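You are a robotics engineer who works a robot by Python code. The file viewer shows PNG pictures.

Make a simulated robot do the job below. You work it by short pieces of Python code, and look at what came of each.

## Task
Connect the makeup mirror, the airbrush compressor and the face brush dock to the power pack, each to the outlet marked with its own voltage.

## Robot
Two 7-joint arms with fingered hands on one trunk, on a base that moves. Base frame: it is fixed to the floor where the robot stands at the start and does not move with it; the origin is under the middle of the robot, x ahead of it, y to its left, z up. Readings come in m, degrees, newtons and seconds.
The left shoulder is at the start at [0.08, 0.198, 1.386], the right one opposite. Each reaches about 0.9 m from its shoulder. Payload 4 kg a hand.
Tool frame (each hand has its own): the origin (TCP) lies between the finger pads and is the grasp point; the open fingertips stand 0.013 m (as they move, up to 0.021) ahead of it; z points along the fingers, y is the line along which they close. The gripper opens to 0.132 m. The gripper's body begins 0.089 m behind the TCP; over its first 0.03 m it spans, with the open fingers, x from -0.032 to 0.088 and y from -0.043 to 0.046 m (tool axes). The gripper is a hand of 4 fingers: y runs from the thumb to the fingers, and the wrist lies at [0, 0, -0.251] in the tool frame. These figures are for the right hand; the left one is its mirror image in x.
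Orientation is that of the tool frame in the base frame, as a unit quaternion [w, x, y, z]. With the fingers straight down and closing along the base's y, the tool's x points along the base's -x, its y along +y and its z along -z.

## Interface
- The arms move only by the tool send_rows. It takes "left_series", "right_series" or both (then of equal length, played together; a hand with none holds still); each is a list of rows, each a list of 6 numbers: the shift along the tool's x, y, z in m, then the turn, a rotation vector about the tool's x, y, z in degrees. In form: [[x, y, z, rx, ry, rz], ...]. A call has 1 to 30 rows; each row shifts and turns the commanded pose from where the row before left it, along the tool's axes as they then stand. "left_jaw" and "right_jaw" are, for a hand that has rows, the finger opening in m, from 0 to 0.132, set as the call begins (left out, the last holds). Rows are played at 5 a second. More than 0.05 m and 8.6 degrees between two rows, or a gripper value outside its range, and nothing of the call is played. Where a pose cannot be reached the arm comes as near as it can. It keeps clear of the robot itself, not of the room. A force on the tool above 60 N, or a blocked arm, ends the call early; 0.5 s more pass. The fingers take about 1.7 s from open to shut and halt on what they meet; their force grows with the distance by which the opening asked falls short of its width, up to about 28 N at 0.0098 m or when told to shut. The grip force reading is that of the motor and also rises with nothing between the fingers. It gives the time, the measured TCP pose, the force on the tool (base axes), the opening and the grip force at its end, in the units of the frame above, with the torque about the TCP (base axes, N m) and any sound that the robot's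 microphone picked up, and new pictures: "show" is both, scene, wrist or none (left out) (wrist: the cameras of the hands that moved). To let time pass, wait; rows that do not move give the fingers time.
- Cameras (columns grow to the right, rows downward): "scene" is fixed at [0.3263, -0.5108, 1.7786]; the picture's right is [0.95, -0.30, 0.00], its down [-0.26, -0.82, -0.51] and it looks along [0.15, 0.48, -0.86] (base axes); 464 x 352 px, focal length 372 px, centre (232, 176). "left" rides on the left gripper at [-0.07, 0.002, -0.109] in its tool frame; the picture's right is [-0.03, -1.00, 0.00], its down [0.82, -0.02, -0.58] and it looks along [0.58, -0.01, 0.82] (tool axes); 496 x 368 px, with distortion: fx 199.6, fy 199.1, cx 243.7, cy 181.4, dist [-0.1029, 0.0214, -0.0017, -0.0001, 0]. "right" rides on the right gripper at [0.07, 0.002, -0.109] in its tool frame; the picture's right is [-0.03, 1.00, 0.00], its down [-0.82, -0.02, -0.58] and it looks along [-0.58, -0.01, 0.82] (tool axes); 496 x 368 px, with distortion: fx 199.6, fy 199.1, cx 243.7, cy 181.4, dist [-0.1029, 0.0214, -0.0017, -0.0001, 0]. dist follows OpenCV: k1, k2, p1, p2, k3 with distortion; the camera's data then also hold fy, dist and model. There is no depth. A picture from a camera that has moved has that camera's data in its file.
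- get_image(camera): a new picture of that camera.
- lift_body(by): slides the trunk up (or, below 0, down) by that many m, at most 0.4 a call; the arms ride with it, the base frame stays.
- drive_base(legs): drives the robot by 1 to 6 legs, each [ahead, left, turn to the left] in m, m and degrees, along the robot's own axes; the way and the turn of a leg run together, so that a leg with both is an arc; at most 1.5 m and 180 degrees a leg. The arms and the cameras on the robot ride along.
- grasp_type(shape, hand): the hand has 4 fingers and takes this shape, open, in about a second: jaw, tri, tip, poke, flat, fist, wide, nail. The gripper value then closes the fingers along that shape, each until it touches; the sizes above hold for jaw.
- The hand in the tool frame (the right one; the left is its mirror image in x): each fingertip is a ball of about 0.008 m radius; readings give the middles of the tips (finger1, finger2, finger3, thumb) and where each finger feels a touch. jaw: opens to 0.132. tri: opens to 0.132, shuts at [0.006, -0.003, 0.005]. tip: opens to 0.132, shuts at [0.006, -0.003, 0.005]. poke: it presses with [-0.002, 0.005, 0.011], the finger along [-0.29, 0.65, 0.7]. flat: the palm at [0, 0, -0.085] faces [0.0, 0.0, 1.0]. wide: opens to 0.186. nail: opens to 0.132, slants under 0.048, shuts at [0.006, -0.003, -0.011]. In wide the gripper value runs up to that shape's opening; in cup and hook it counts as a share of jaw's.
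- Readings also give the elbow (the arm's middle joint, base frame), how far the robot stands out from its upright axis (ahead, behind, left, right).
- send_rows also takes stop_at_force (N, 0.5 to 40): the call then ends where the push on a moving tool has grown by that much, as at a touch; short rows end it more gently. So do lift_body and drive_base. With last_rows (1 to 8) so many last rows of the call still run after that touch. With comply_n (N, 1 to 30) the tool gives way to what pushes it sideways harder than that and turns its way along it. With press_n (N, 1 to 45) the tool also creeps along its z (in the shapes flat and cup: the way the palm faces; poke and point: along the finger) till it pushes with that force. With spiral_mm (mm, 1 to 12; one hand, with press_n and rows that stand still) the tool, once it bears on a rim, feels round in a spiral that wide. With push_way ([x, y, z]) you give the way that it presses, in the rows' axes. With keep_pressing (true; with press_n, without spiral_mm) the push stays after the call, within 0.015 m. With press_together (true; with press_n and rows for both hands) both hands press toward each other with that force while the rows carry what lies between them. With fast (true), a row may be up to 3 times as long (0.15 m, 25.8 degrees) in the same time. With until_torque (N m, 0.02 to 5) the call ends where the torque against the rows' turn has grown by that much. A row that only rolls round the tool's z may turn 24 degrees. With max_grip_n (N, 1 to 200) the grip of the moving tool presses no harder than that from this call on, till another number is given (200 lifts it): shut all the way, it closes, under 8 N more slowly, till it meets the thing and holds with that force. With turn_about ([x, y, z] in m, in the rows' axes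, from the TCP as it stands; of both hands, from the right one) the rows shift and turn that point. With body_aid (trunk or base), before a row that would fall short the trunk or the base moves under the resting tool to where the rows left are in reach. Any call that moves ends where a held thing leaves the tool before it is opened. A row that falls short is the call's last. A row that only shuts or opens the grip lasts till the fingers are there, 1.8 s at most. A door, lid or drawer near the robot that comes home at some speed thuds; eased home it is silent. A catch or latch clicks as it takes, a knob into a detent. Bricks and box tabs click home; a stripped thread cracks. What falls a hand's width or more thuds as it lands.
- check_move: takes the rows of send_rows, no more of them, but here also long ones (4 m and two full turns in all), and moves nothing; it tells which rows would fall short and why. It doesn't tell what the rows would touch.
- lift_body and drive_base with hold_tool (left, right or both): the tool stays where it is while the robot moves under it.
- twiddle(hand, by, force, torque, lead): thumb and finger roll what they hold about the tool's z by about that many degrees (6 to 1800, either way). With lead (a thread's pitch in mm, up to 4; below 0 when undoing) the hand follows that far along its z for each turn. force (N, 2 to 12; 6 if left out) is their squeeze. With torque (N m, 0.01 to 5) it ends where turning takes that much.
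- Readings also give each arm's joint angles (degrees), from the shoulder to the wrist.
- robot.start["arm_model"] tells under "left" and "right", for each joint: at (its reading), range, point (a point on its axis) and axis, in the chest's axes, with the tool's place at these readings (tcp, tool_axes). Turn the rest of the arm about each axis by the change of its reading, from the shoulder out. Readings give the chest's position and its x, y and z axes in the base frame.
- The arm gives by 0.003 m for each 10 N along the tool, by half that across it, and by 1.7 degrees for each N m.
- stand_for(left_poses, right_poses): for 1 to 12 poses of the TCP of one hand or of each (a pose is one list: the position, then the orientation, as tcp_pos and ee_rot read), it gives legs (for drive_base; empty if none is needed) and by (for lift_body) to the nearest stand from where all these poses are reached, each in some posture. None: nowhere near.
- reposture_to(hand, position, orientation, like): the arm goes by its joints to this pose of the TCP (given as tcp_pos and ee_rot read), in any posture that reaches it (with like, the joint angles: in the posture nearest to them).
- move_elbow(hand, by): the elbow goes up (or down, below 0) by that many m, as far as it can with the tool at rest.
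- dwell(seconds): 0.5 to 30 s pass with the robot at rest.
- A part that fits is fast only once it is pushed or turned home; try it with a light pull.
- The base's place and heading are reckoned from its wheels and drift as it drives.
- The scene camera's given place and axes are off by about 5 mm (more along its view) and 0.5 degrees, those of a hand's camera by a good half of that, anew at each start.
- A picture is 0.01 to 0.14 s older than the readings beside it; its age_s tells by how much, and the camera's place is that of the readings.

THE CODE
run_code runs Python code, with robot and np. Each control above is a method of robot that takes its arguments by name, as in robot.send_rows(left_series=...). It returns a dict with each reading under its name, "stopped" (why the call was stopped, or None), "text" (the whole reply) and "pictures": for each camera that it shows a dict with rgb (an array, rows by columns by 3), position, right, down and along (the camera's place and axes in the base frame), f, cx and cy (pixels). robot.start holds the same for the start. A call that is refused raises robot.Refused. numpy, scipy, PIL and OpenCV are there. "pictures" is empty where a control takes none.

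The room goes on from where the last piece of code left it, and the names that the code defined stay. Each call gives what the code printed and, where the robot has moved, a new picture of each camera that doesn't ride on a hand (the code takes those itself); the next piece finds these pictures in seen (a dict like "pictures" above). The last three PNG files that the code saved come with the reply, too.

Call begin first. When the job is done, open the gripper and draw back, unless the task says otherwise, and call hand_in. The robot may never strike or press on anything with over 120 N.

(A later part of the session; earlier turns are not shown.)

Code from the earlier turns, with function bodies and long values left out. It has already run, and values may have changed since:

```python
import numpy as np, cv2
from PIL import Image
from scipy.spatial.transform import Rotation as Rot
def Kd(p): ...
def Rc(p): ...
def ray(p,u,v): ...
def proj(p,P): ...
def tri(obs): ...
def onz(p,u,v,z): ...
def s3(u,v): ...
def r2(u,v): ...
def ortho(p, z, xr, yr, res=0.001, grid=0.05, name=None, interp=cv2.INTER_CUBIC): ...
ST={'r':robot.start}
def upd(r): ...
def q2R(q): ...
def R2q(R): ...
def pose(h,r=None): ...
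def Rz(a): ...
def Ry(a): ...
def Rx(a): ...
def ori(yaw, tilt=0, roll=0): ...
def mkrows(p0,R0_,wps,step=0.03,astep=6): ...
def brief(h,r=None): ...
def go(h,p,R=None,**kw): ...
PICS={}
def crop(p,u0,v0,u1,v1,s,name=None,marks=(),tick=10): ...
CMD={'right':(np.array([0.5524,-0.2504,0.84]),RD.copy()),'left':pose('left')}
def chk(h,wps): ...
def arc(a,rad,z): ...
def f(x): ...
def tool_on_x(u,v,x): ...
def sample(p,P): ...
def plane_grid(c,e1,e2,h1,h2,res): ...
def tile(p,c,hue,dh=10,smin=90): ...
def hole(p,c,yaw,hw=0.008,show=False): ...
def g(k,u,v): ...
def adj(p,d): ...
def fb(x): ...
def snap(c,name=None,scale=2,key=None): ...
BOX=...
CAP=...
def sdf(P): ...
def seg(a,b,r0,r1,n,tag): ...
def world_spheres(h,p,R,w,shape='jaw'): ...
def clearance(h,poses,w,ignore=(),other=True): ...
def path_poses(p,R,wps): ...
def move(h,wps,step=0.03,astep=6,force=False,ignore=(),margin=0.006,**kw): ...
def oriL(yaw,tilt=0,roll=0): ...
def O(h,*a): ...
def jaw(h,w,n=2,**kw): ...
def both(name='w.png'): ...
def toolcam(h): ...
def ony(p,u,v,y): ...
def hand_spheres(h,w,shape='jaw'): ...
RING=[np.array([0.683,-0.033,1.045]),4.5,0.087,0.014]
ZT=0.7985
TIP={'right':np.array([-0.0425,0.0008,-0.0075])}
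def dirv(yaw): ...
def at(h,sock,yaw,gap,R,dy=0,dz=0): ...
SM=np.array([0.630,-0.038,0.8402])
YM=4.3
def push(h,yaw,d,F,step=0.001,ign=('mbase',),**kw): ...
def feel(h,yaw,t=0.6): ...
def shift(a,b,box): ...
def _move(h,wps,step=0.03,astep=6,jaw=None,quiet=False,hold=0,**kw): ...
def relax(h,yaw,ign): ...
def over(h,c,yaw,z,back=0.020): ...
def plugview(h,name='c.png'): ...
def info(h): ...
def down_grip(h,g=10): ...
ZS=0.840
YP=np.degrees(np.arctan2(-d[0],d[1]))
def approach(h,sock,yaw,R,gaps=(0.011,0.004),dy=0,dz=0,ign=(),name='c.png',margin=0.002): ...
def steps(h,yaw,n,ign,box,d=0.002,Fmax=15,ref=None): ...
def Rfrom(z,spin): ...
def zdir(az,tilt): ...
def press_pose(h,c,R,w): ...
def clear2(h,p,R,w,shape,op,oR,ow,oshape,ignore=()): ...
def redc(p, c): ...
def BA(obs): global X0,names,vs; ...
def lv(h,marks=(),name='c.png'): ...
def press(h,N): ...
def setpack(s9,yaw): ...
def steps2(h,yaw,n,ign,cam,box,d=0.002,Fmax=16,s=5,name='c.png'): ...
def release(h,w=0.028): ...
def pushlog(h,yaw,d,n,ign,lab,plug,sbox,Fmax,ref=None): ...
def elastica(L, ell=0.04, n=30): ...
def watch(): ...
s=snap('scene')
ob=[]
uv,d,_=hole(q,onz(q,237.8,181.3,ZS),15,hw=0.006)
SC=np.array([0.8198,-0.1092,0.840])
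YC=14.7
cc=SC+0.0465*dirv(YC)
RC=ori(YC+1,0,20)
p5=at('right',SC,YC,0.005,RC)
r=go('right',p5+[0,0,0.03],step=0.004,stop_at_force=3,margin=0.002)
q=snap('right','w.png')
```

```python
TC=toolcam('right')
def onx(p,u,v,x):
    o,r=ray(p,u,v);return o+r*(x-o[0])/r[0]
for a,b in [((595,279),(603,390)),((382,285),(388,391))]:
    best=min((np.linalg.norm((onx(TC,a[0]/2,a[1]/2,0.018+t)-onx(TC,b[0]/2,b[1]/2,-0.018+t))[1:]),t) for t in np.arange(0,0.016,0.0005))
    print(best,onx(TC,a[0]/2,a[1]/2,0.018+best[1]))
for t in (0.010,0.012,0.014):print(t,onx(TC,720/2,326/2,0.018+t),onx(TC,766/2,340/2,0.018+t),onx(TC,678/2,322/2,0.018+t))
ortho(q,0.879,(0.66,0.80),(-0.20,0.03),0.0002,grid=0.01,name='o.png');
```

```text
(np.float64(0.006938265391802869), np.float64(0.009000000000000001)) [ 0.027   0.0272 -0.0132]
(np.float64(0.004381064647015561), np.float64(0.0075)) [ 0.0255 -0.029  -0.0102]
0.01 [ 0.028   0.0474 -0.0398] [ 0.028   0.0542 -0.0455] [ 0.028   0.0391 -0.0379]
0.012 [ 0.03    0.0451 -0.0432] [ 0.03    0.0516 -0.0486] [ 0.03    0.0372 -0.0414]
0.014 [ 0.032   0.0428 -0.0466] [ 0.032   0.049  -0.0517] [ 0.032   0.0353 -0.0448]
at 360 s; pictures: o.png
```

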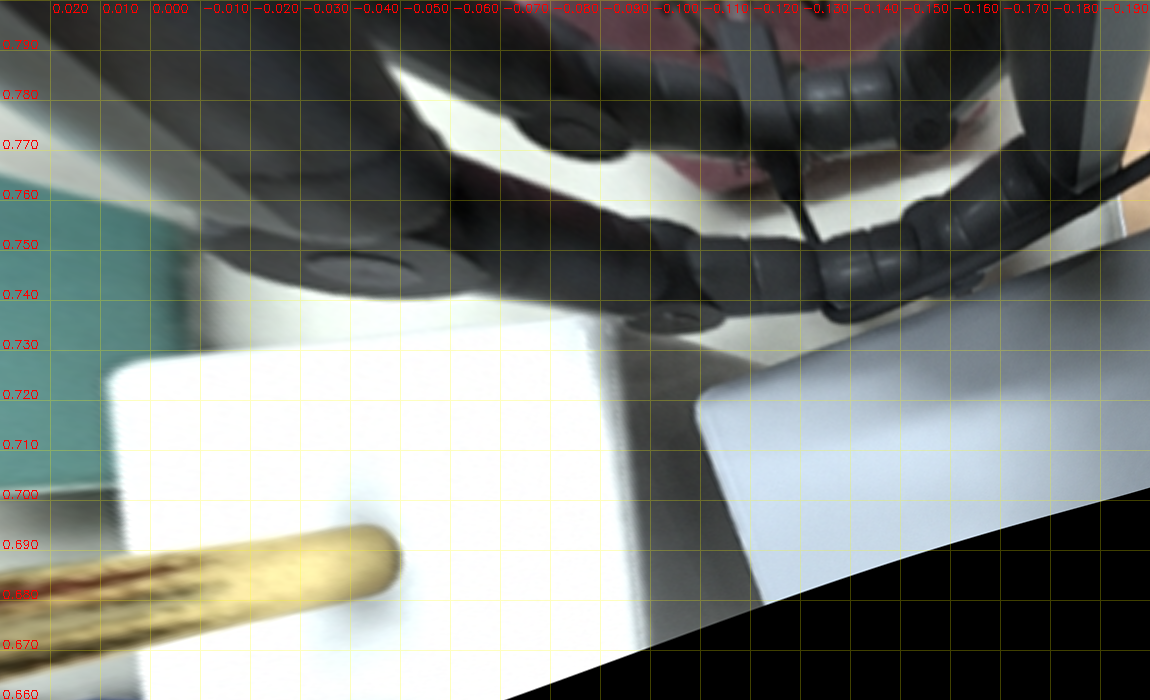

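```python
def hand_spheres(h,w,shape='jaw'):
    S=[];sg=1 if h=='right' else -1;f_=min(w,0.132)/0.132
    if shape=='nail' and w<0.048: P=[(w/2+0.008,-0.011),(0.029+w*0.45,-0.013),(0.0475+w*0.25,-0.040)]
    else: P=[(w/2+0.008,0.005),(0.024+f_*0.046,-0.008-f_*0.008),(0.043+f_*0.018,-0.036-f_*0.008)]
    for x in (0.018,-0.018):
        for s_ in (1,-1):
            A=[(x,s_*y,z) for y,z in P]
            S+=seg(A[0],A[1],0.008,0.010,4,'finger')+seg(A[1],A[2],0.010,0.012,6,'finger')+seg(A[2],(x,s_*0.031,-0.085),0.0125,0.015,5,'prox')
    for z in (-0.11,-0.135,-0.16):
        for x in (-0.014,0.014):
            for y in (-0.025,0,0.025): S.append((np.array([x,y,z]),0.023,'body'))
    S+=seg((sg*0.035,0,-0.125),(sg*0.072,0,-0.115),0.022,0.022,3,'cam')
    S+=seg((0,0,-0.19),(0,0,-0.26),0.04,0.054,3,'wrist')
    S+=[(np.array([-sg*0.038,y,z]),0.013,'block') for y in(-0.005,0.005) for z in(-0.11,-0.125)]
    return S
BOX['mbase']=[(0.6855,-0.039,0.839),(0.051,0.051,0.0405),4.5];RING[0]=np.array([0.6885,-0.036,1.045]);CAP['stem']=[(0.687,-0.039,0.87),(0.687,-0.039,0.96),0.006]
r=go('right',CMD['right'][0]+[0.001,0,0.045],step=0.006,margin=0.002)
r=upd(robot.lift_body(by=-0.08,hold_tool='right'));print(r['stopped'],r['chest position'],r['right_joint angles']);brief('right');brief('left')
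CMD['left']=(pose('left')[0],oriL(0));CMD['right']=(pose('right')[0],RC)
for roll in (24,28,32):
    R_=ori(YC+1,0,roll);p_=at('right',SC,YC,0.004,R_)
    print(roll,clearance('right',[(p_+[0,0,dz],R_) for dz in np.arange(0,0.06,0.005)],0.0)[:5]);chk('right',[(p_+[0,0,0.06],R_),(p_,R_),(p_+0.03*dirv(YC),R_)])
```

```text
clear [(0.0088, 'pack', 'finger'), (0.0144, 'mbase', 'finger')]
right pos [ 0.7699 -0.1201  0.9063] z [-0.103  0.324 -0.941] y [-0.257  0.905  0.339] F [0.5, 1.1, 0.5] open 0.0004 grip 16.4 stop None t 362.0
None [0.2128, -0.119, 1.3131] [-13.2, 20.3, 32.6, 55.5, 147.2, 139.8, 40.0]
right pos [ 0.7698 -0.1199  0.9065] z [-0.103  0.324 -0.941] y [-0.257  0.905  0.339] F [-0.6, -0.5, -0.1] open 0.0004 grip 15.8 stop None t 363.9
left pos [0.5986 0.1189 0.8897] z [ 0.006  0.    -1.   ] y [ 0. -1.  0.] F [-0.5, 0.6, -0.7] open 0.0506 grip 0.1 stop None t 363.9
24 [(0.0047, 'mbase', 'finger'), (0.0054, 'pack', 'prox'), (0.018, 'comp', 'prox'), (0.0249, 'table', 'finger'), (0.0384, 'airbrush', 'block')]
every row is in reach
right fingertips at the last pose, as now bent (base frame): [[0.782, -0.12, 0.846], [0.815, -0.104, 0.848], [0.82, -0.124, 0.839], [0.784, -0.131, 0.841]]
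28 [(0.0045, 'pack', 'prox'), (0.0081, 'mbase', 'finger'), (0.0184, 'comp', 'prox'), (0.0228, 'table', 'finger'), (0.0394, 'airbrush', 'block')]
right hand would fall short: row 3 (row 3: joint 5 at its end (1 is at the shoulder); short by 0.025 m and 0.0 degrees; another posture of the arm reaches the last pose; with body_aid the robot looks for a place from which the rows are in reach)
right fingertips at the last pose, as now bent (base frame): [[0.782, -0.12, 0.846], [0.815, -0.105, 0.849], [0.82, -0.124, 0.838], [0.784, -0.131, 0.84]]
32 [(0.0043, 'pack', 'prox'), (0.0112, 'mbase', 'finger'), (0.019, 'comp', 'prox'), (0.0208, 'table', 'finger'), (0.0408, 'knob', 'prox')]
right hand would fall short: row 2, 3 (row 2: joint 5 at its end (1 is at the shoulder); short by 0.027 m and 0.0 degrees; another posture of the arm reaches the last pose; with body_aid the robot looks for a place from which the rows are in reach)
right fingertips at the last pose, as now bent (base frame): [[0.782, -0.121, 0.846], [0.815, -0.105, 0.849], [0.82, -0.124, 0.837], [0.784, -0.131, 0.84]]
at 364 s; pictures: scene
```

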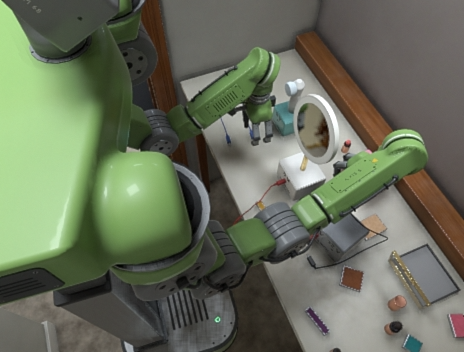

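```python
RC=ori(YC+1,0,25);p4=at('right',SC,YC,0.004,RC)
r=go('right',p4+[0,0,0.06],RC,step=0.008,astep=2,hold=2,margin=0.003)
r=go('right',p4+[0,0,0.015],step=0.003,stop_at_force=3,margin=0.002)
if not r['stopped']:
    q=snap('right','w.png')
    r=go('right',p4,step=0.003,stop_at_force=3,margin=0.002,hold=2)
q=snap('right');pred=proj(TC,TIP['right']+RC.T@dirv(YC)*0.004)[0];print(pred,proj(q,SC))
a=crop(q,220,195,280,255,13,marks=[pred]);Image.fromarray(np.clip(a*(200/np.percentile(a,97)),0,255).astype(np.uint8)).save('c.png')
```

```text
clear [(0.0146, 'pack', 'finger'), (0.0243, 'comp', 'finger')]
right pos [ 0.769  -0.1211  0.8938] z [-0.124  0.403 -0.907] y [-0.242  0.874  0.422] F [0.3, -0.2, -0.8] open 0.0004 grip 15.8 stop None t 365.0
  clear [(0.006, 'pack', 'prox'), (0.0088, 'mbase', 'finger')]
right pos [ 0.7701 -0.1217  0.8483] z [-0.124  0.403 -0.907] y [-0.242  0.874  0.422] F [-0.6, 0.3, -0.6] open 0.0004 grip 15.8 stop None t 368.4
  clear [(0.0052, 'pack', 'prox'), (0.0054, 'mbase', 'finger')]
right pos [ 0.7688 -0.1228  0.8344] z [-0.122  0.401 -0.908] y [-0.243  0.875  0.419] F [0.2, -0.3, -0.7] open 0.0004 grip 15.9 stop None t 370.0
[248.0693 231.1613] [[250.1252 231.8048]]
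at 370 s; pictures: scene, w.png, c.png
```

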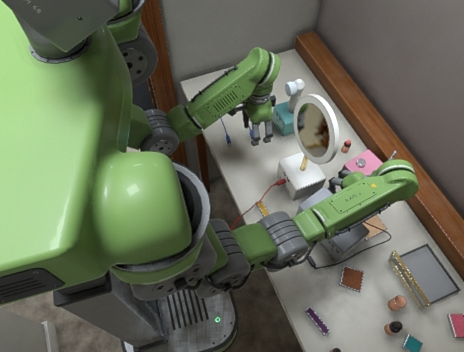

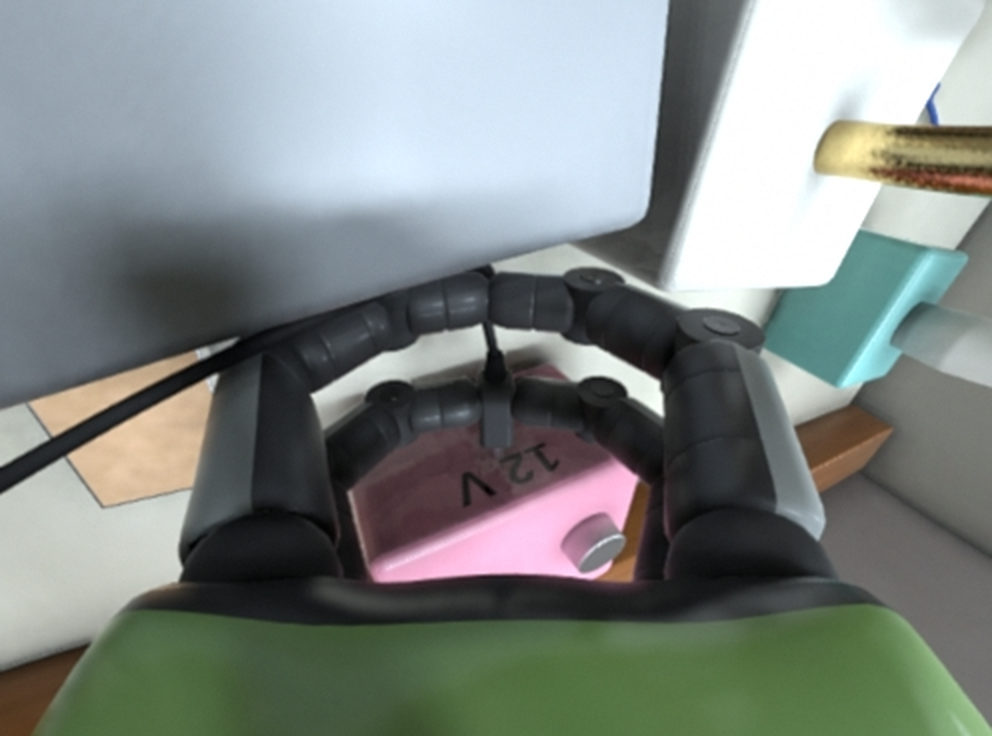

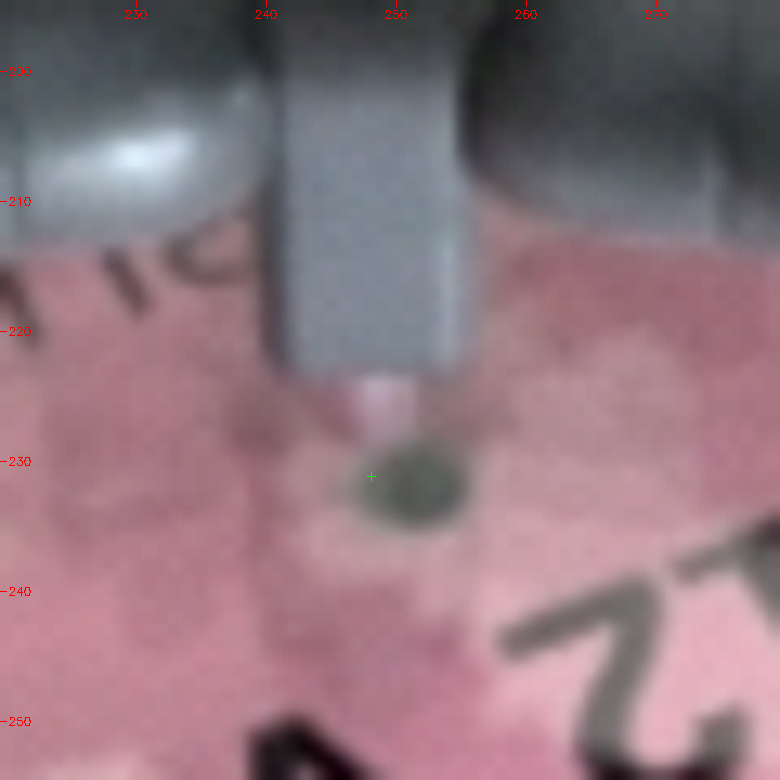

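```python
r=go('right',CMD['right'][0]+RC@np.array([0,0.0022,-0.0005]),step=0.001,margin=0.001,hold=3)
def tipview(h,pred,name='c.png'):
    q=snap(h);u0=int(pred[0])-28;a=crop(q,u0,195,u0+60,255,13,marks=[pred]);a=np.clip(a*(200/np.percentile(a,97)),0,255).astype(np.uint8)
    if name:Image.fromarray(a).save(name)
    return q
q=tipview('right',pred)
```

```text
clear [(0.0041, 'mbase', 'finger'), (0.0055, 'pack', 'prox')]
right pos [ 0.7689 -0.1203  0.8364] z [-0.124  0.401 -0.908] y [-0.242  0.875  0.419] F [1.2, -0.1, -0.3] open 0.0004 grip 15.7 stop None t 371.3
at 371 s; pictures: scene, c.png
```

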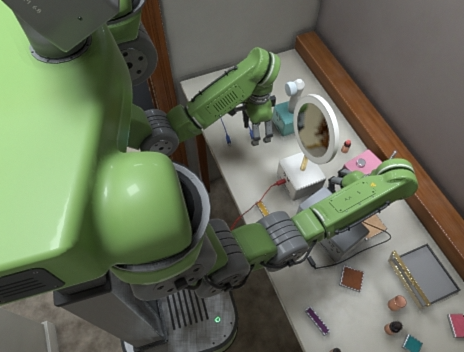

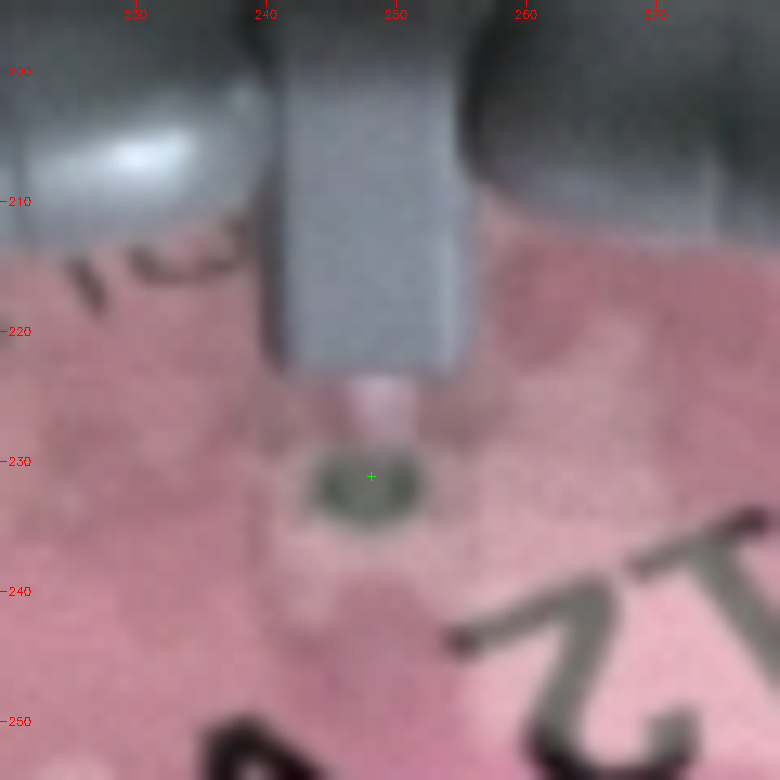

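```python
qs=snap('right')
q=pushlog('right',YC,0.002,12,('comp','pack','mbase'),(232,236,284,270),(238,205,258,225),(350,150,378,164),12,qs)
q=tipview('right',pred);info('right')
```

```text
0 [ 0.3 -0.1  0.1] [ 0.8 -0.9  0.6] label (-0.5, -2.5, 0.99) plug (0.0, 0.0, 0.97) dev (0.0, 0.0, 1.0) []
1 [ 0.3 -0.1  0.1] [ 2.9 -0.3 -1.1] label (0.75, -2.5, 0.99) plug (0.0, 0.0, 0.95) dev (0.0, 0.0, 1.0) []
2 [-0.1 -0.1 -0.1] [ 6.4 -0.7 -1.1] label (0.25, -6.0, 0.97) plug (-0.25, -0.25, 0.92) dev (0.0, 0.0, 1.0) []
3 [-1.2  0.6 -0.5] [ 7.3  0.5 -0.2] label (0.25, -6.75, 0.97) plug (0.0, -0.5, 0.9) dev (0.0, 0.0, 1.0) []
4 [-2.8  0.1 -0.6] [ 9.5 -0.1 -0.7] label (0.5, -7.5, 0.96) plug (-0.25, -1.5, 0.85) dev (0.0, 0.0, 1.0) []
5 [-6.2  0.8  0.1] [10.2  0.3 -2.2] label (0.75, -8.75, 0.95) plug (0.0, -1.5, 0.83) dev (0.0, 0.0, 1.0) []
6 [-8.2  0.7  0.4] [12.8  0.4 -1.7] label (0.75, -9.0, 0.94) plug (0.0, -1.75, 0.83) dev (0.0, 0.0, 1.0) []
7 [-9.2  1.1  0.5] [13.8 -0.  -1.8] label (1.0, -9.25, 0.93) plug (0.0, -2.0, 0.82) dev (0.0, 0.0, 0.99) []
8 [-8.8  0.4 -0.6] [15.1 -0.4 -1.9] label (0.5, -10.0, 0.93) plug (-0.25, -2.0, 0.82) dev (0.75, 0.0, 0.99) []
 tips [[0.018, 0.004, -0.0119], [-0.0177, 0.0113, -0.011], [-0.0174, -0.0117, -0.011], [0.0189, -0.0083, -0.0099]] touch [None, [-0.0198, 0.0058, -0.0067], [-0.019, -0.0059, -0.007], None]
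at 381 s; pictures: scene, c.png
```

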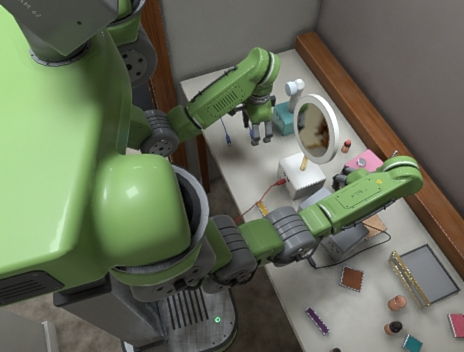

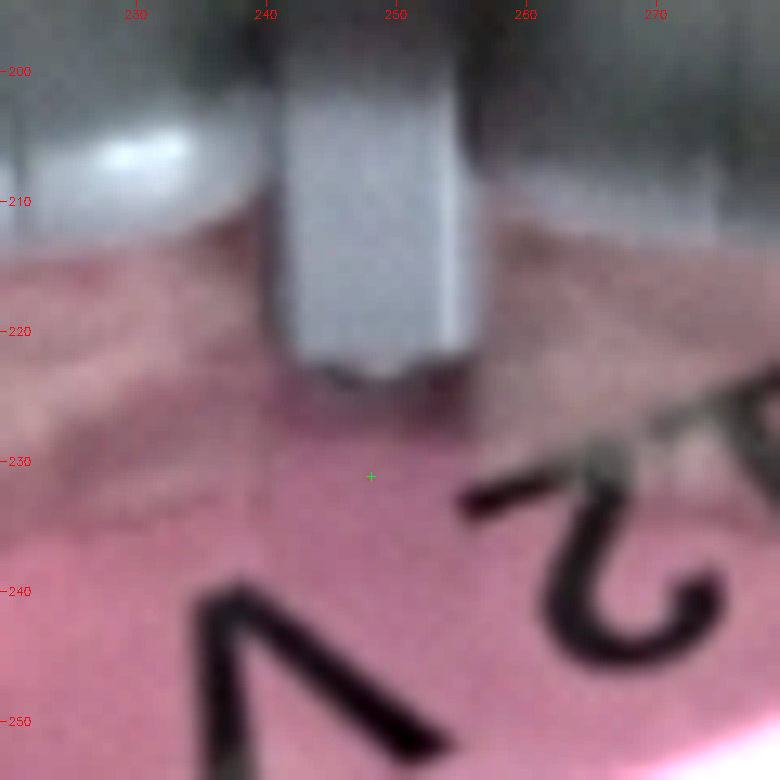

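```python
c1=PICS['c1'];print('rail',onz(c1,5,239,ZT),onz(c1,170,245,ZT))
v9=PICS['v9'];print('rail',onz(v9,220,265,ZT),onz(v9,275,264.5,ZT))
def twist(h,yaw,dang,ign):
    p,R=CMD[h];ax=p+R@TIP[h];wps=[]
    for a in np.linspace(0,dang,5)[1:]:
        Q=Rot.from_rotvec(np.radians(a)*dirv(yaw)).as_matrix();wps.append((ax+Q@(p-ax),Q@R))
    r=move(h,wps,step=0.002,astep=2,ignore=ign,margin=-0.03,quiet=True,hold=2)
    F=np.array(r[h+'_mean force'])@Rz(yaw);print('twist',dang,F.round(1),[l for l in r['text'].split('\n') if 'heard' in l],r['stopped']);return r
s0=snap('scene')
for a in (-8,8):
    twist('right',YC,a,('comp','pack','mbase'));q=snap('right');print(' label',shift(qs,q,(232,236,284,270)),'dev',shift(s0,snap('scene'),(350,150,378,164)))
q=tipview('right',pred)
```

```text
rail [ 0.9709 -0.3427  0.7985] [ 0.9713 -0.1501  0.7985]
rail [ 0.9717 -0.2766  0.7985] [ 0.9622 -0.1442  0.7985]
twist -8 [-7.1 -0.5 -1.2] [] None
 label (-3.0, -9.5, 0.86) dev (-3.5, -3.25, 0.7)
twist 8 [-4.7 -0.6 -0.3] [] None
 label (0.0, -11.25, 0.92) dev (0.25, 0.0, 0.99)
at 384 s; pictures: scene, c.png
```

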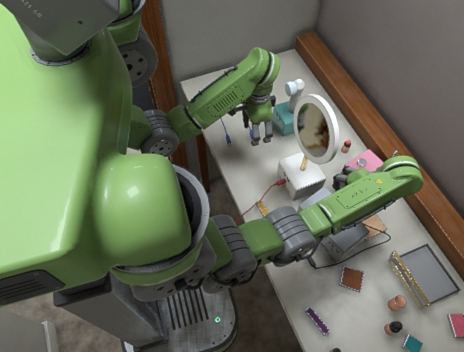

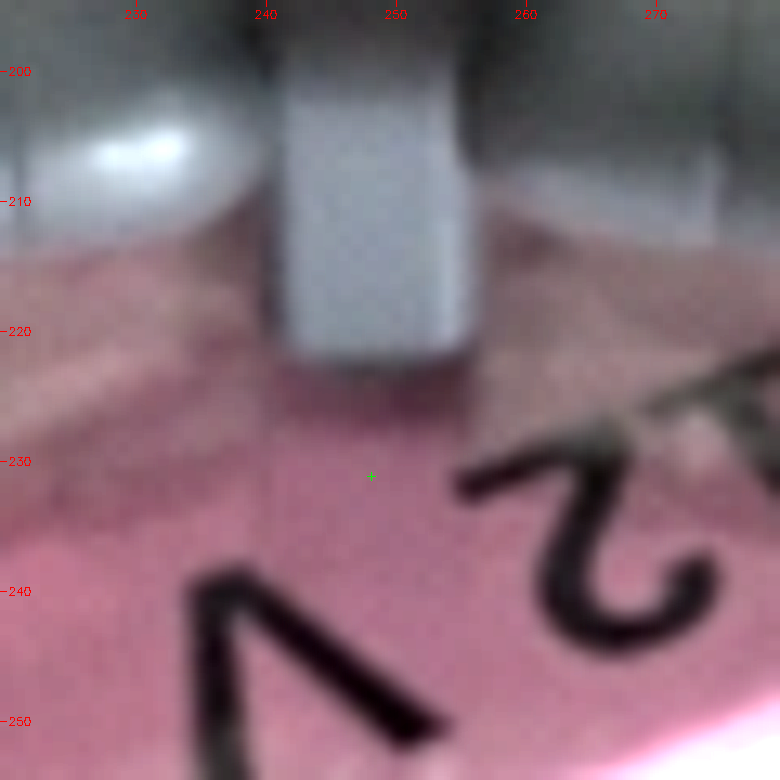

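```python
def load(h,yaw,Ft,ign,d=0.001,n=8):
    hd=[]
    for i in range(n):
        r=ST['r'];F=np.array(r.get(h+'_mean force',r[h+'_wrist_force']))@Rz(yaw)
        if F[0]<-Ft or hd:break
        r=go(h,CMD[h][0]+d*dirv(yaw),step=0.001,ignore=ign,margin=-0.03,quiet=True,hold=3,force=True);hd+=[l for l in r['text'].split('\n') if 'heard' in l]
    F=np.array(ST['r'][h+'_mean force'])@Rz(yaw);print('load',F.round(1),hd);return hd
IG=('comp','pack','mbase');done=False
for it in range(3):
    hd=load('right',YC,7.3,IG)
    print(' label',shift(qs,snap('right'),(232,236,284,270)),'dev',shift(s0,snap('scene'),(350,150,378,164)))
    if hd:break
    for a in (-8,8):
        r=twist('right',YC,a,IG);done|='heard' in r['text']
    print(' label',shift(qs,snap('right'),(232,236,284,270)),'dev',shift(s0,snap('scene'),(350,150,378,164)))
    if done:break
q=tipview('right',pred)
```

```text
load [-7.4 -0.7 -0.8] []
 label (0.0, -11.5, 0.92) dev (0.25, 0.0, 0.99)
twist -8 [-5.  -1.1 -1.1] [] None
twist 8 [-3.8 -0.2 -1.9] [] None
 label (-0.25, -13.5, 0.91) dev (0.25, 0.0, 0.99)
!! off by [-0.0043 -0.0026  0.001 ] 0.5
!! off by [-0.0036 -0.0038  0.0015] 0.5
load [-7.9 -0.7 -0.8] ['heard: snap']
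 label (0.0, -14.0, 0.89) dev (0.25, -0.25, 0.99)
at 390 s; pictures: scene, c.png
```

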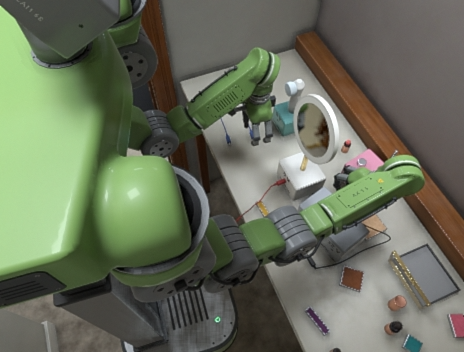

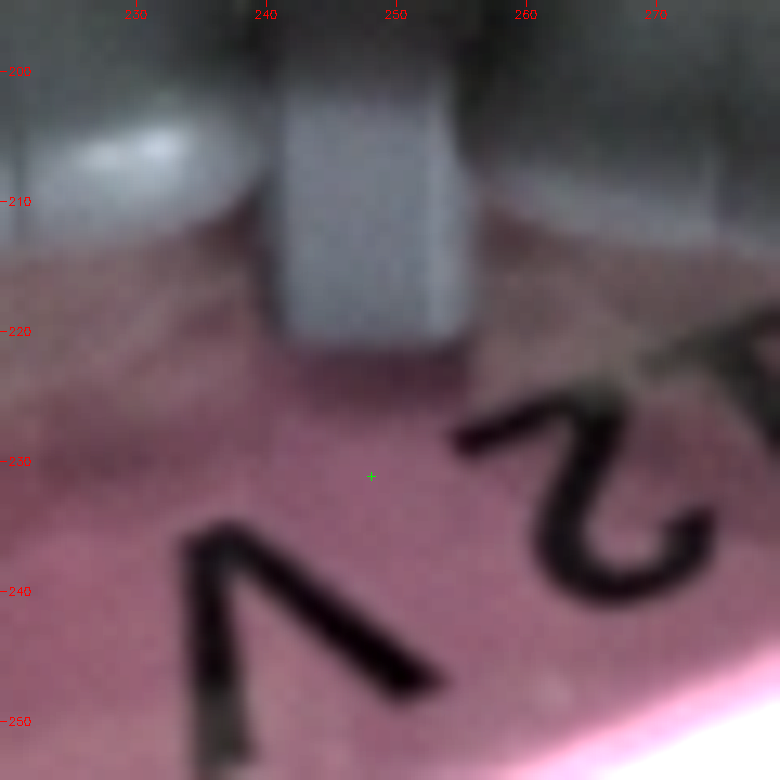

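```python
for a in (-8,8): r=twist('right',YC,a,IG)
print(' label',shift(qs,snap('right'),(232,236,284,270)),'dev',shift(s0,snap('scene'),(350,150,378,164)))
relax('right',YC,IG);release('right',0.022)
CMD['right']=(pose('right')[0],RC)
cc=SC+0.0495*dirv(YC);BOX['comp'][0]=(cc[0],cc[1],0.839)
q=snap('right','w.png')
```

```text
twist -8 [-7.2 -0.7 -1.1] [] None
!! off by [-0.003  -0.0031  0.003 ] 0.6
twist 8 [-5.6  0.9 -1.6] [] None
 label (0.5, -14.0, 0.85) dev (0.25, -0.25, 0.99)
mean F [-5.45  0.62 -1.4 ] M [-0.04, -0.06, 0.0] pos [0.7886, -0.1164, 0.8377]
mean F [-0.66 -0.18 -2.52] M [-0.01, 0.04, 0.01] pos [0.7884, -0.1164, 0.838]
 grip 10.5 [0.4, 0.6, -2.8] None
 grip 7.0 [-0.1, 0.2, -1.0] None
 grip 4.2 [-1.2, -0.8, -2.1] None
 grip 2.0 [-1.3, -1.0, -0.9] None
right pos [ 0.7884 -0.1155  0.8379] z [-0.124  0.405 -0.906] y [-0.24   0.874  0.423] F [-1.0, -1.2, -0.2] open 0.0149 grip 0.1 stop None t 399.7
right pos [ 0.7885 -0.1172  0.8371] z [-0.124  0.405 -0.906] y [-0.24   0.874  0.423] F [0.4, -0.9, -0.1] open 0.0204 grip 0.0 stop None t 400.7
at 401 s; pictures: scene, w.png
```

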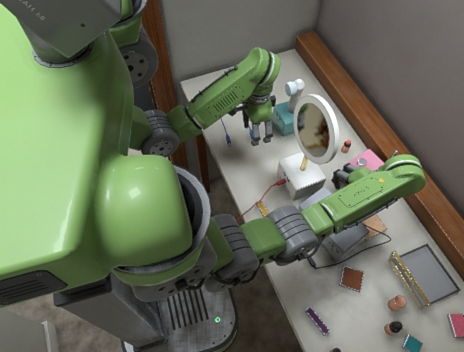

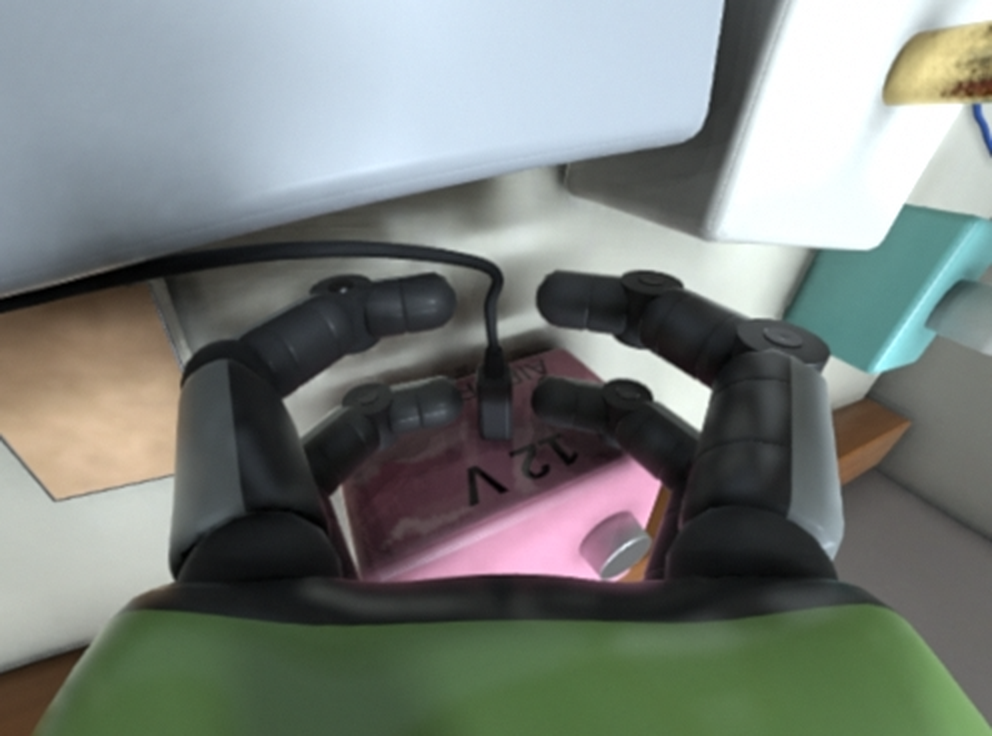

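```python
r=go('right',CMD['right'][0]-0.025*RC[:,2]-0.001*dirv(YC),step=0.005,ignore=('comp',),margin=-0.005,stop_at_force=4)
r=go('right',CMD['right'][0]+[-0.003,-0.01,0.05],step=0.01,ignore=('comp',),margin=0)
r=move('right',[((0.78,-0.19,0.95),ori(30,0,15)),((0.805,-0.185,0.94),ori(100,0,0))],step=0.015,astep=4,hold=2,margin=0.01)
q=snap('right','w.png');uv=proj(q,SC)[0];crop(q,int(uv[0])-30,int(uv[1])-30,int(uv[0])+50,int(uv[1])+30,12,'c.png');print(q['position'])
```

```text
clear [(0.0081, 'comp', 'prox'), (0.0156, 'mbase', 'finger')]
right pos [ 0.7898 -0.1262  0.8593] z [-0.122  0.401 -0.908] y [-0.243  0.875  0.419] F [0.8, 0.0, 0.2] open 0.0204 grip 0.0 stop None t 402.3
  clear [(0.0164, 'comp', 'prox'), (0.0213, 'pack', 'prox')]
right pos [ 0.7878 -0.136   0.9085] z [-0.124  0.407 -0.905] y [-0.24   0.873  0.425] F [-0.2, -0.5, -0.3] open 0.0204 grip 0.0 stop None t 404.0
  clear [(0.0175, 'airbrush', 'prox'), (0.0324, 'pack', 'finger')]
right pos [ 0.8069 -0.1822  0.9405] z [-0.006 -0.01  -1.   ] y [-0.984 -0.179  0.008] F [1.3, 0.3, -0.5] open 0.0205 grip 0.0 stop None t 409.1
[ 0.8185 -0.25    1.0505]
at 409 s; pictures: scene, w.png, c.png
```

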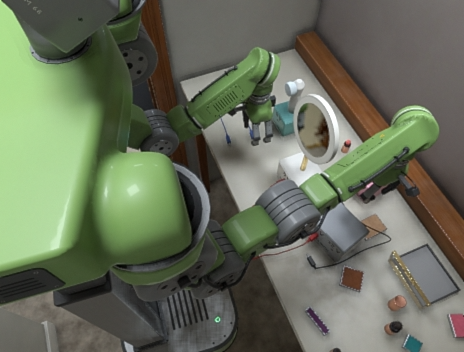

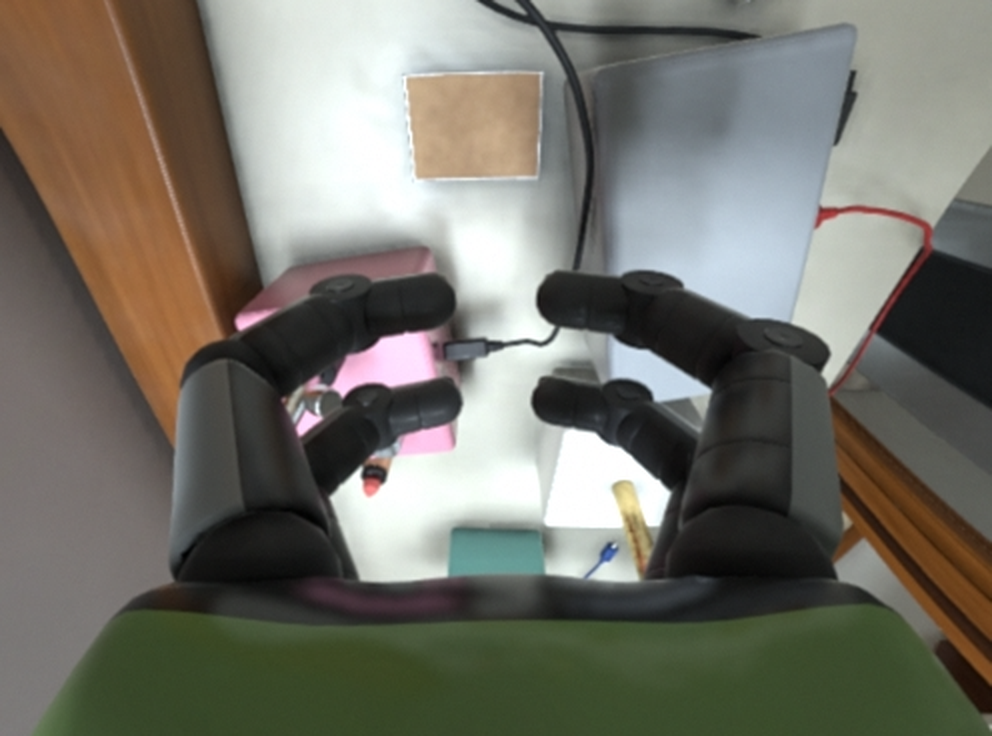

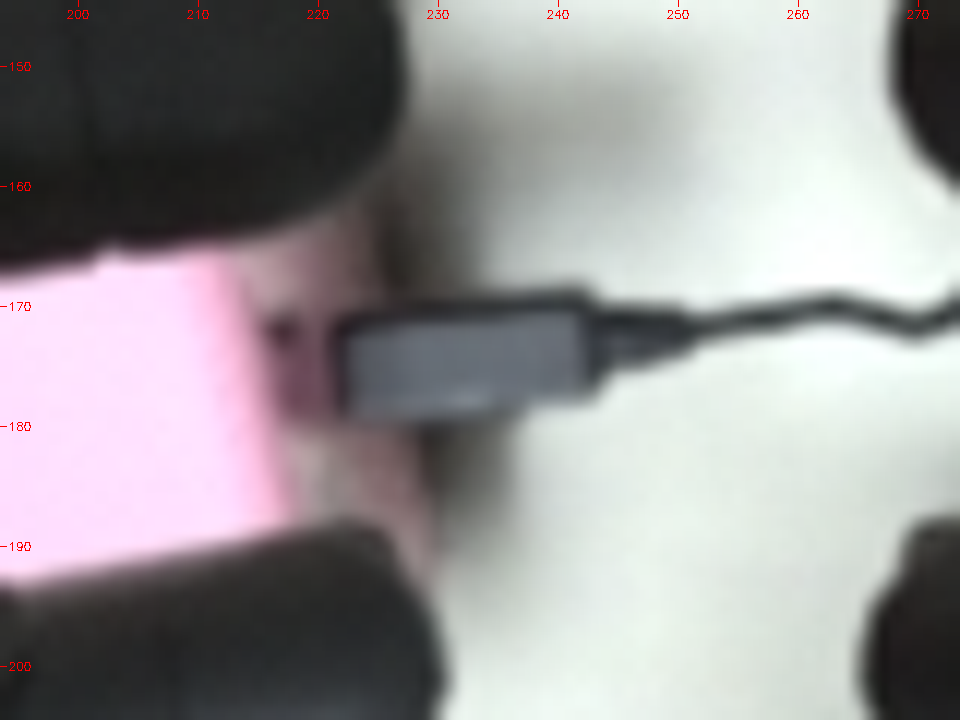

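```python
r=move('right',[((0.79,-0.25,0.96),ori(100)),((0.70,-0.31,0.95),ori(100))],margin=0.01)
r=upd(robot.lift_body(by=0.07));r=upd(robot.drive_base(legs=[[-0.08,0,0]]));print(r['robot x, y, heading'],r['stopped'],r['chest position'])
CMD['left']=(pose('left')[0],oriL(0));CMD['right']=(pose('right')[0],ori(100));brief('left');brief('right')
r=go('right',(0.60,-0.31,0.89),ori(100),hold=2,margin=0.01)
q=snap('right','w.png',key='k2');ortho(q,ZT+0.0113,(0.55,0.73),(-0.38,-0.2),0.0002,grid=0.01,name='o.png');
```

```text
clear [(0.0265, 'airbrush', 'prox'), (0.0656, 'pack', 'finger')]
right pos [ 0.7027 -0.3094  0.951 ] z [-0.005 -0.003 -1.   ] y [-0.984 -0.179  0.006] F [0.0, 0.1, -0.9] open 0.0205 grip 0.0 stop None t 411.1
[0.1309, -0.1158, -0.2] None [0.1274, -0.1198, 1.3776]
left pos [0.5147 0.1199 0.9618] z [ 0.01  0.   -1.  ] y [ 0. -1.  0.] F [0.3, -0.4, -0.9] open 0.0506 grip 0.0 stop None t 414.1
right pos [ 0.6166 -0.3097  1.0224] z [-0.001 -0.007 -1.   ] y [-0.985 -0.175  0.002] F [0.0, 0.3, 0.0] open 0.0205 grip 0.1 stop None t 414.1
  clear [(0.0401, 'pack', 'finger'), (0.0945, 'table', 'finger')]
!! off by [ 0.0019 -0.0026 -0.0039] 0.7
right pos [ 0.6019 -0.3126  0.8861] z [-0.009 -0.008 -1.   ] y [-0.985 -0.17   0.01 ] F [-0.3, -0.6, -0.4] open 0.0205 grip 0.1 stop None t 415.7
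at 416 s; pictures: scene, w.png, o.png
```

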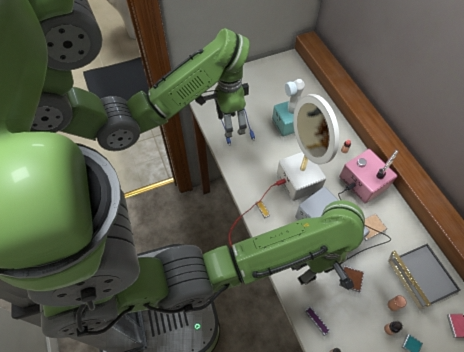

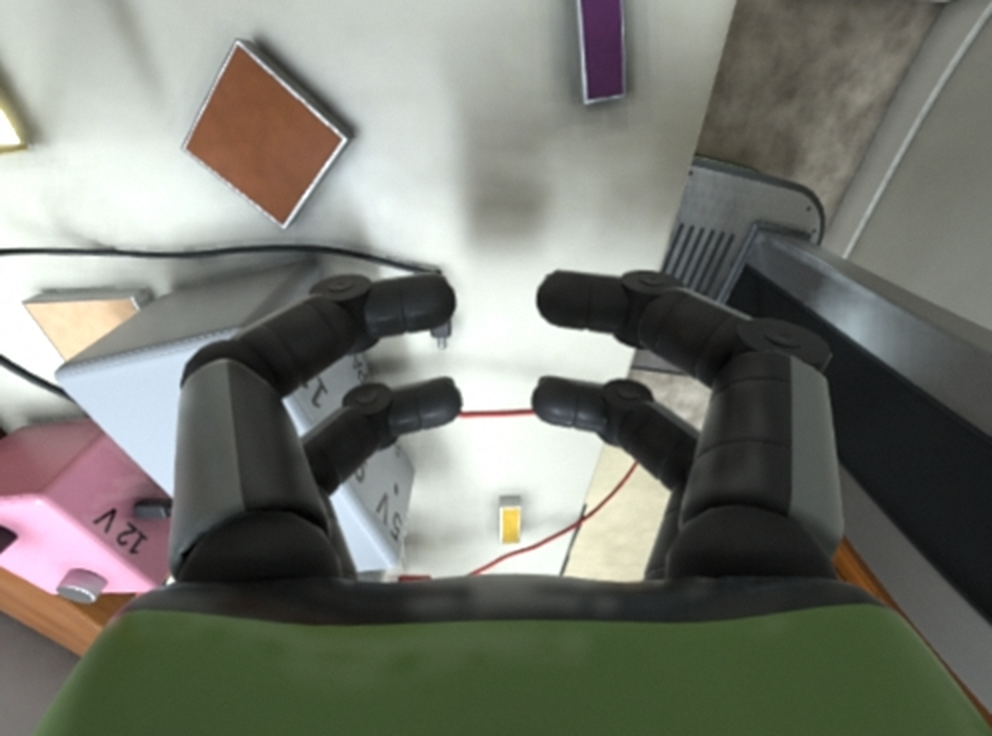

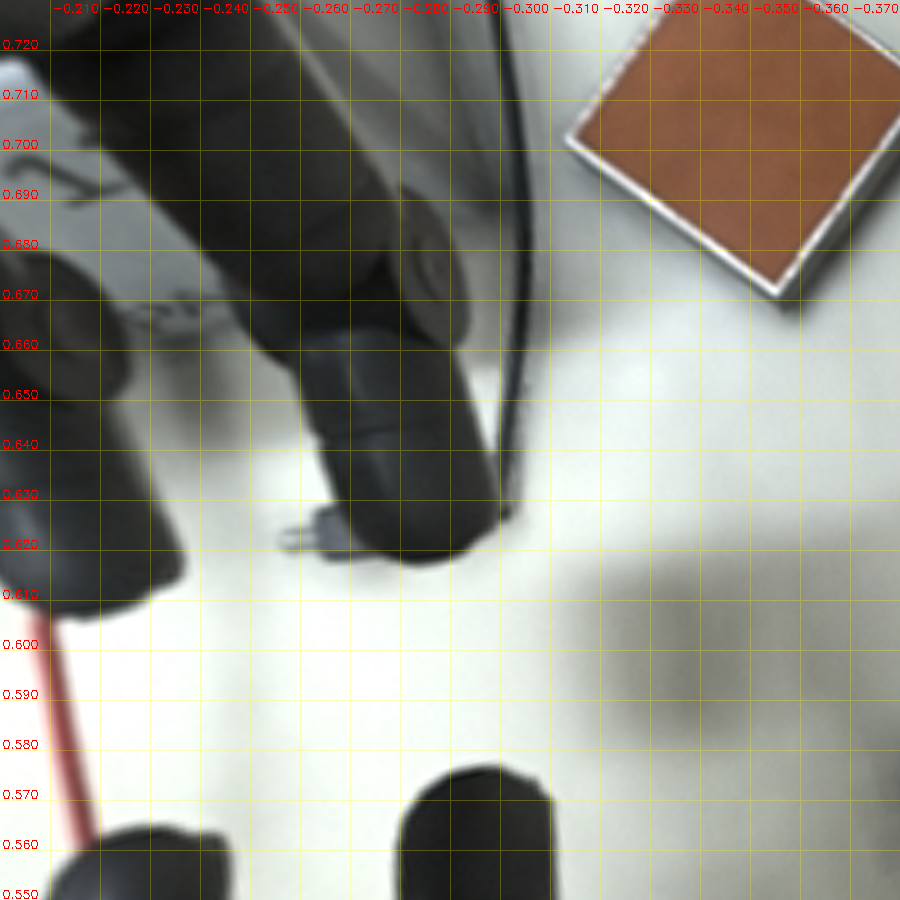

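```python
S9=np.array([0.658,-0.2186,0.840])
CAP['red9']=[tuple(S9-0.006*dirv(YP)),tuple(S9-0.036*dirv(YP)),0.0075]
CAP['redM']=[tuple(SM+[0.0,0,0]),tuple(SM-0.03*dirv(YM)),0.0075]
r=jaw('right',0.0,4,max_grip_n=4)
r=move('right',[((0.615,-0.31,0.89),ori(50)),((0.6265,-0.303,0.87),ori(6))],margin=0.008,hold=1)
r=go('right',(0.6265,-0.303,0.825),step=0.008,margin=0.004,hold=2)
q=snap('right','w.png');ortho(q,ZT+0.0113,(0.57,0.69),(-0.35,-0.2),0.0002,grid=0.01,name='o.png');
```

```text
right pos [ 0.6019 -0.3126  0.8865] z [-0.009 -0.008 -1.   ] y [-0.985 -0.173  0.01 ] F [0.3, -0.1, 1.0] open 0.0002 grip 3.7 stop None t 417.7
  clear [(0.0235, 'pack', 'finger'), (0.0445, 'red9', 'finger')]
right pos [ 0.6303 -0.3034  0.8679] z [-0.008 -0.006 -1.   ] y [-0.104  0.995 -0.006] F [0.1, -0.2, 0.5] open 0.0002 grip 3.9 stop None t 421.5
  clear [(0.0167, 'red9', 'prox'), (0.0169, 'pack', 'prox')]
right pos [ 0.6301 -0.3036  0.8242] z [-0.008 -0.006 -1.   ] y [-0.106  0.994 -0.006] F [0.5, 0.0, 1.0] open 0.0002 grip 4.2 stop None t 423.1
at 423 s; pictures: scene, w.png, o.png
```

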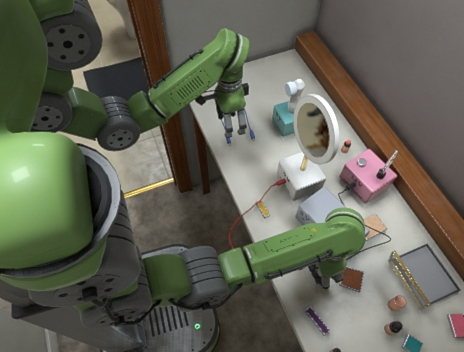

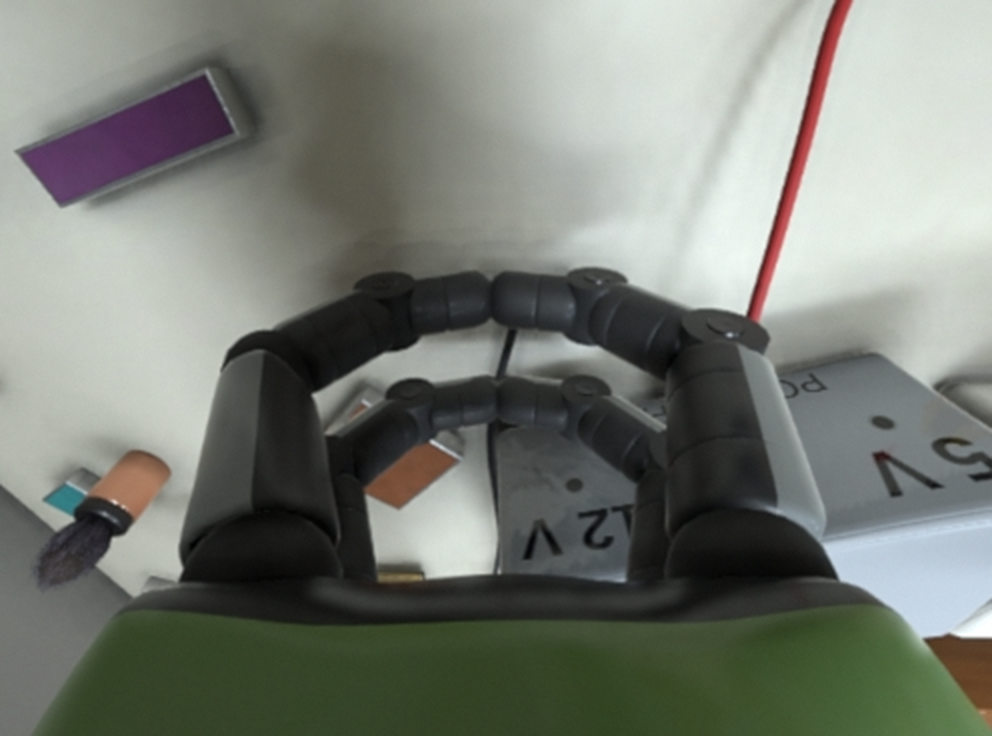

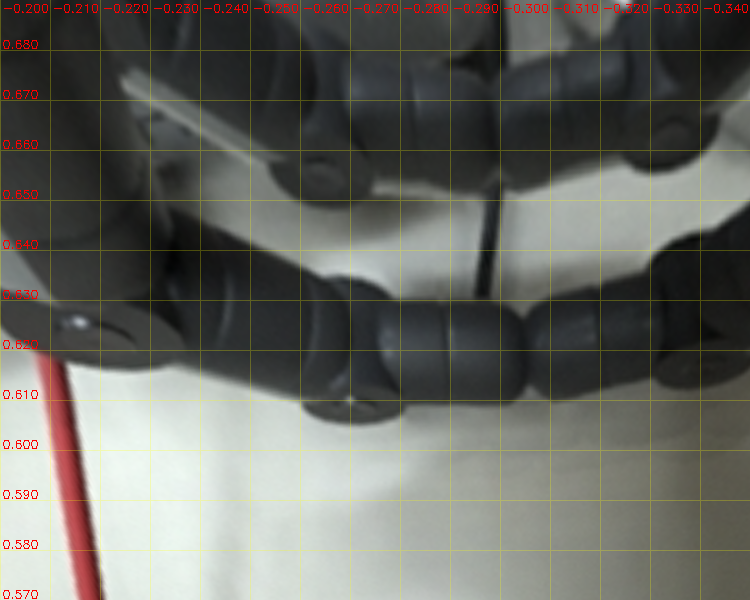

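```python
CMD['right']=(pose('right')[0],ori(6))
r=go('right',(0.627,-0.303,0.818),step=0.004,margin=0.004,hold=1)
r=go('right',(0.627,-0.303,0.8015),step=0.002,margin=0.0,stop_at_force=3,ignore=('table',))
q=snap('right');a=crop(q,190,120,330,220,6)
if not r['stopped']:
    r=go('right',CMD['right'][0]-0.035*dirv(6),step=0.003,margin=0.0,stop_at_force=3,ignore=('table',))
q=snap('right');Image.fromarray(np.vstack([a,crop(q,190,120,330,220,6)])).save('c.png')
```

```text
clear [(0.0124, 'red9', 'prox'), (0.0164, 'pack', 'prox')]
right pos [ 0.6269 -0.3029  0.8156] z [-0.008 -0.006 -1.   ] y [-0.106  0.994 -0.006] F [0.1, 0.1, -0.5] open 0.0002 grip 3.5 stop None t 424.0
  clear [(0.007, 'red9', 'prox'), (0.0164, 'pack', 'prox')]
right pos [ 0.6266 -0.304   0.8   ] z [-0.006 -0.006 -1.   ] y [-0.106  0.994 -0.006] F [-0.5, -0.8, 2.0] open 0.0002 grip 4.0 stop None t 426.3
  clear [(0.0049, 'red9', 'prox'), (0.0249, 'pack', 'prox')]
right pos [ 0.593  -0.3073  0.8013] z [-0.006 -0.006 -1.   ] y [-0.106  0.994 -0.006] F [-0.1, 0.6, -0.1] open 0.0002 grip 4.4 stop None t 429.2
at 429 s; pictures: scene, c.png
```

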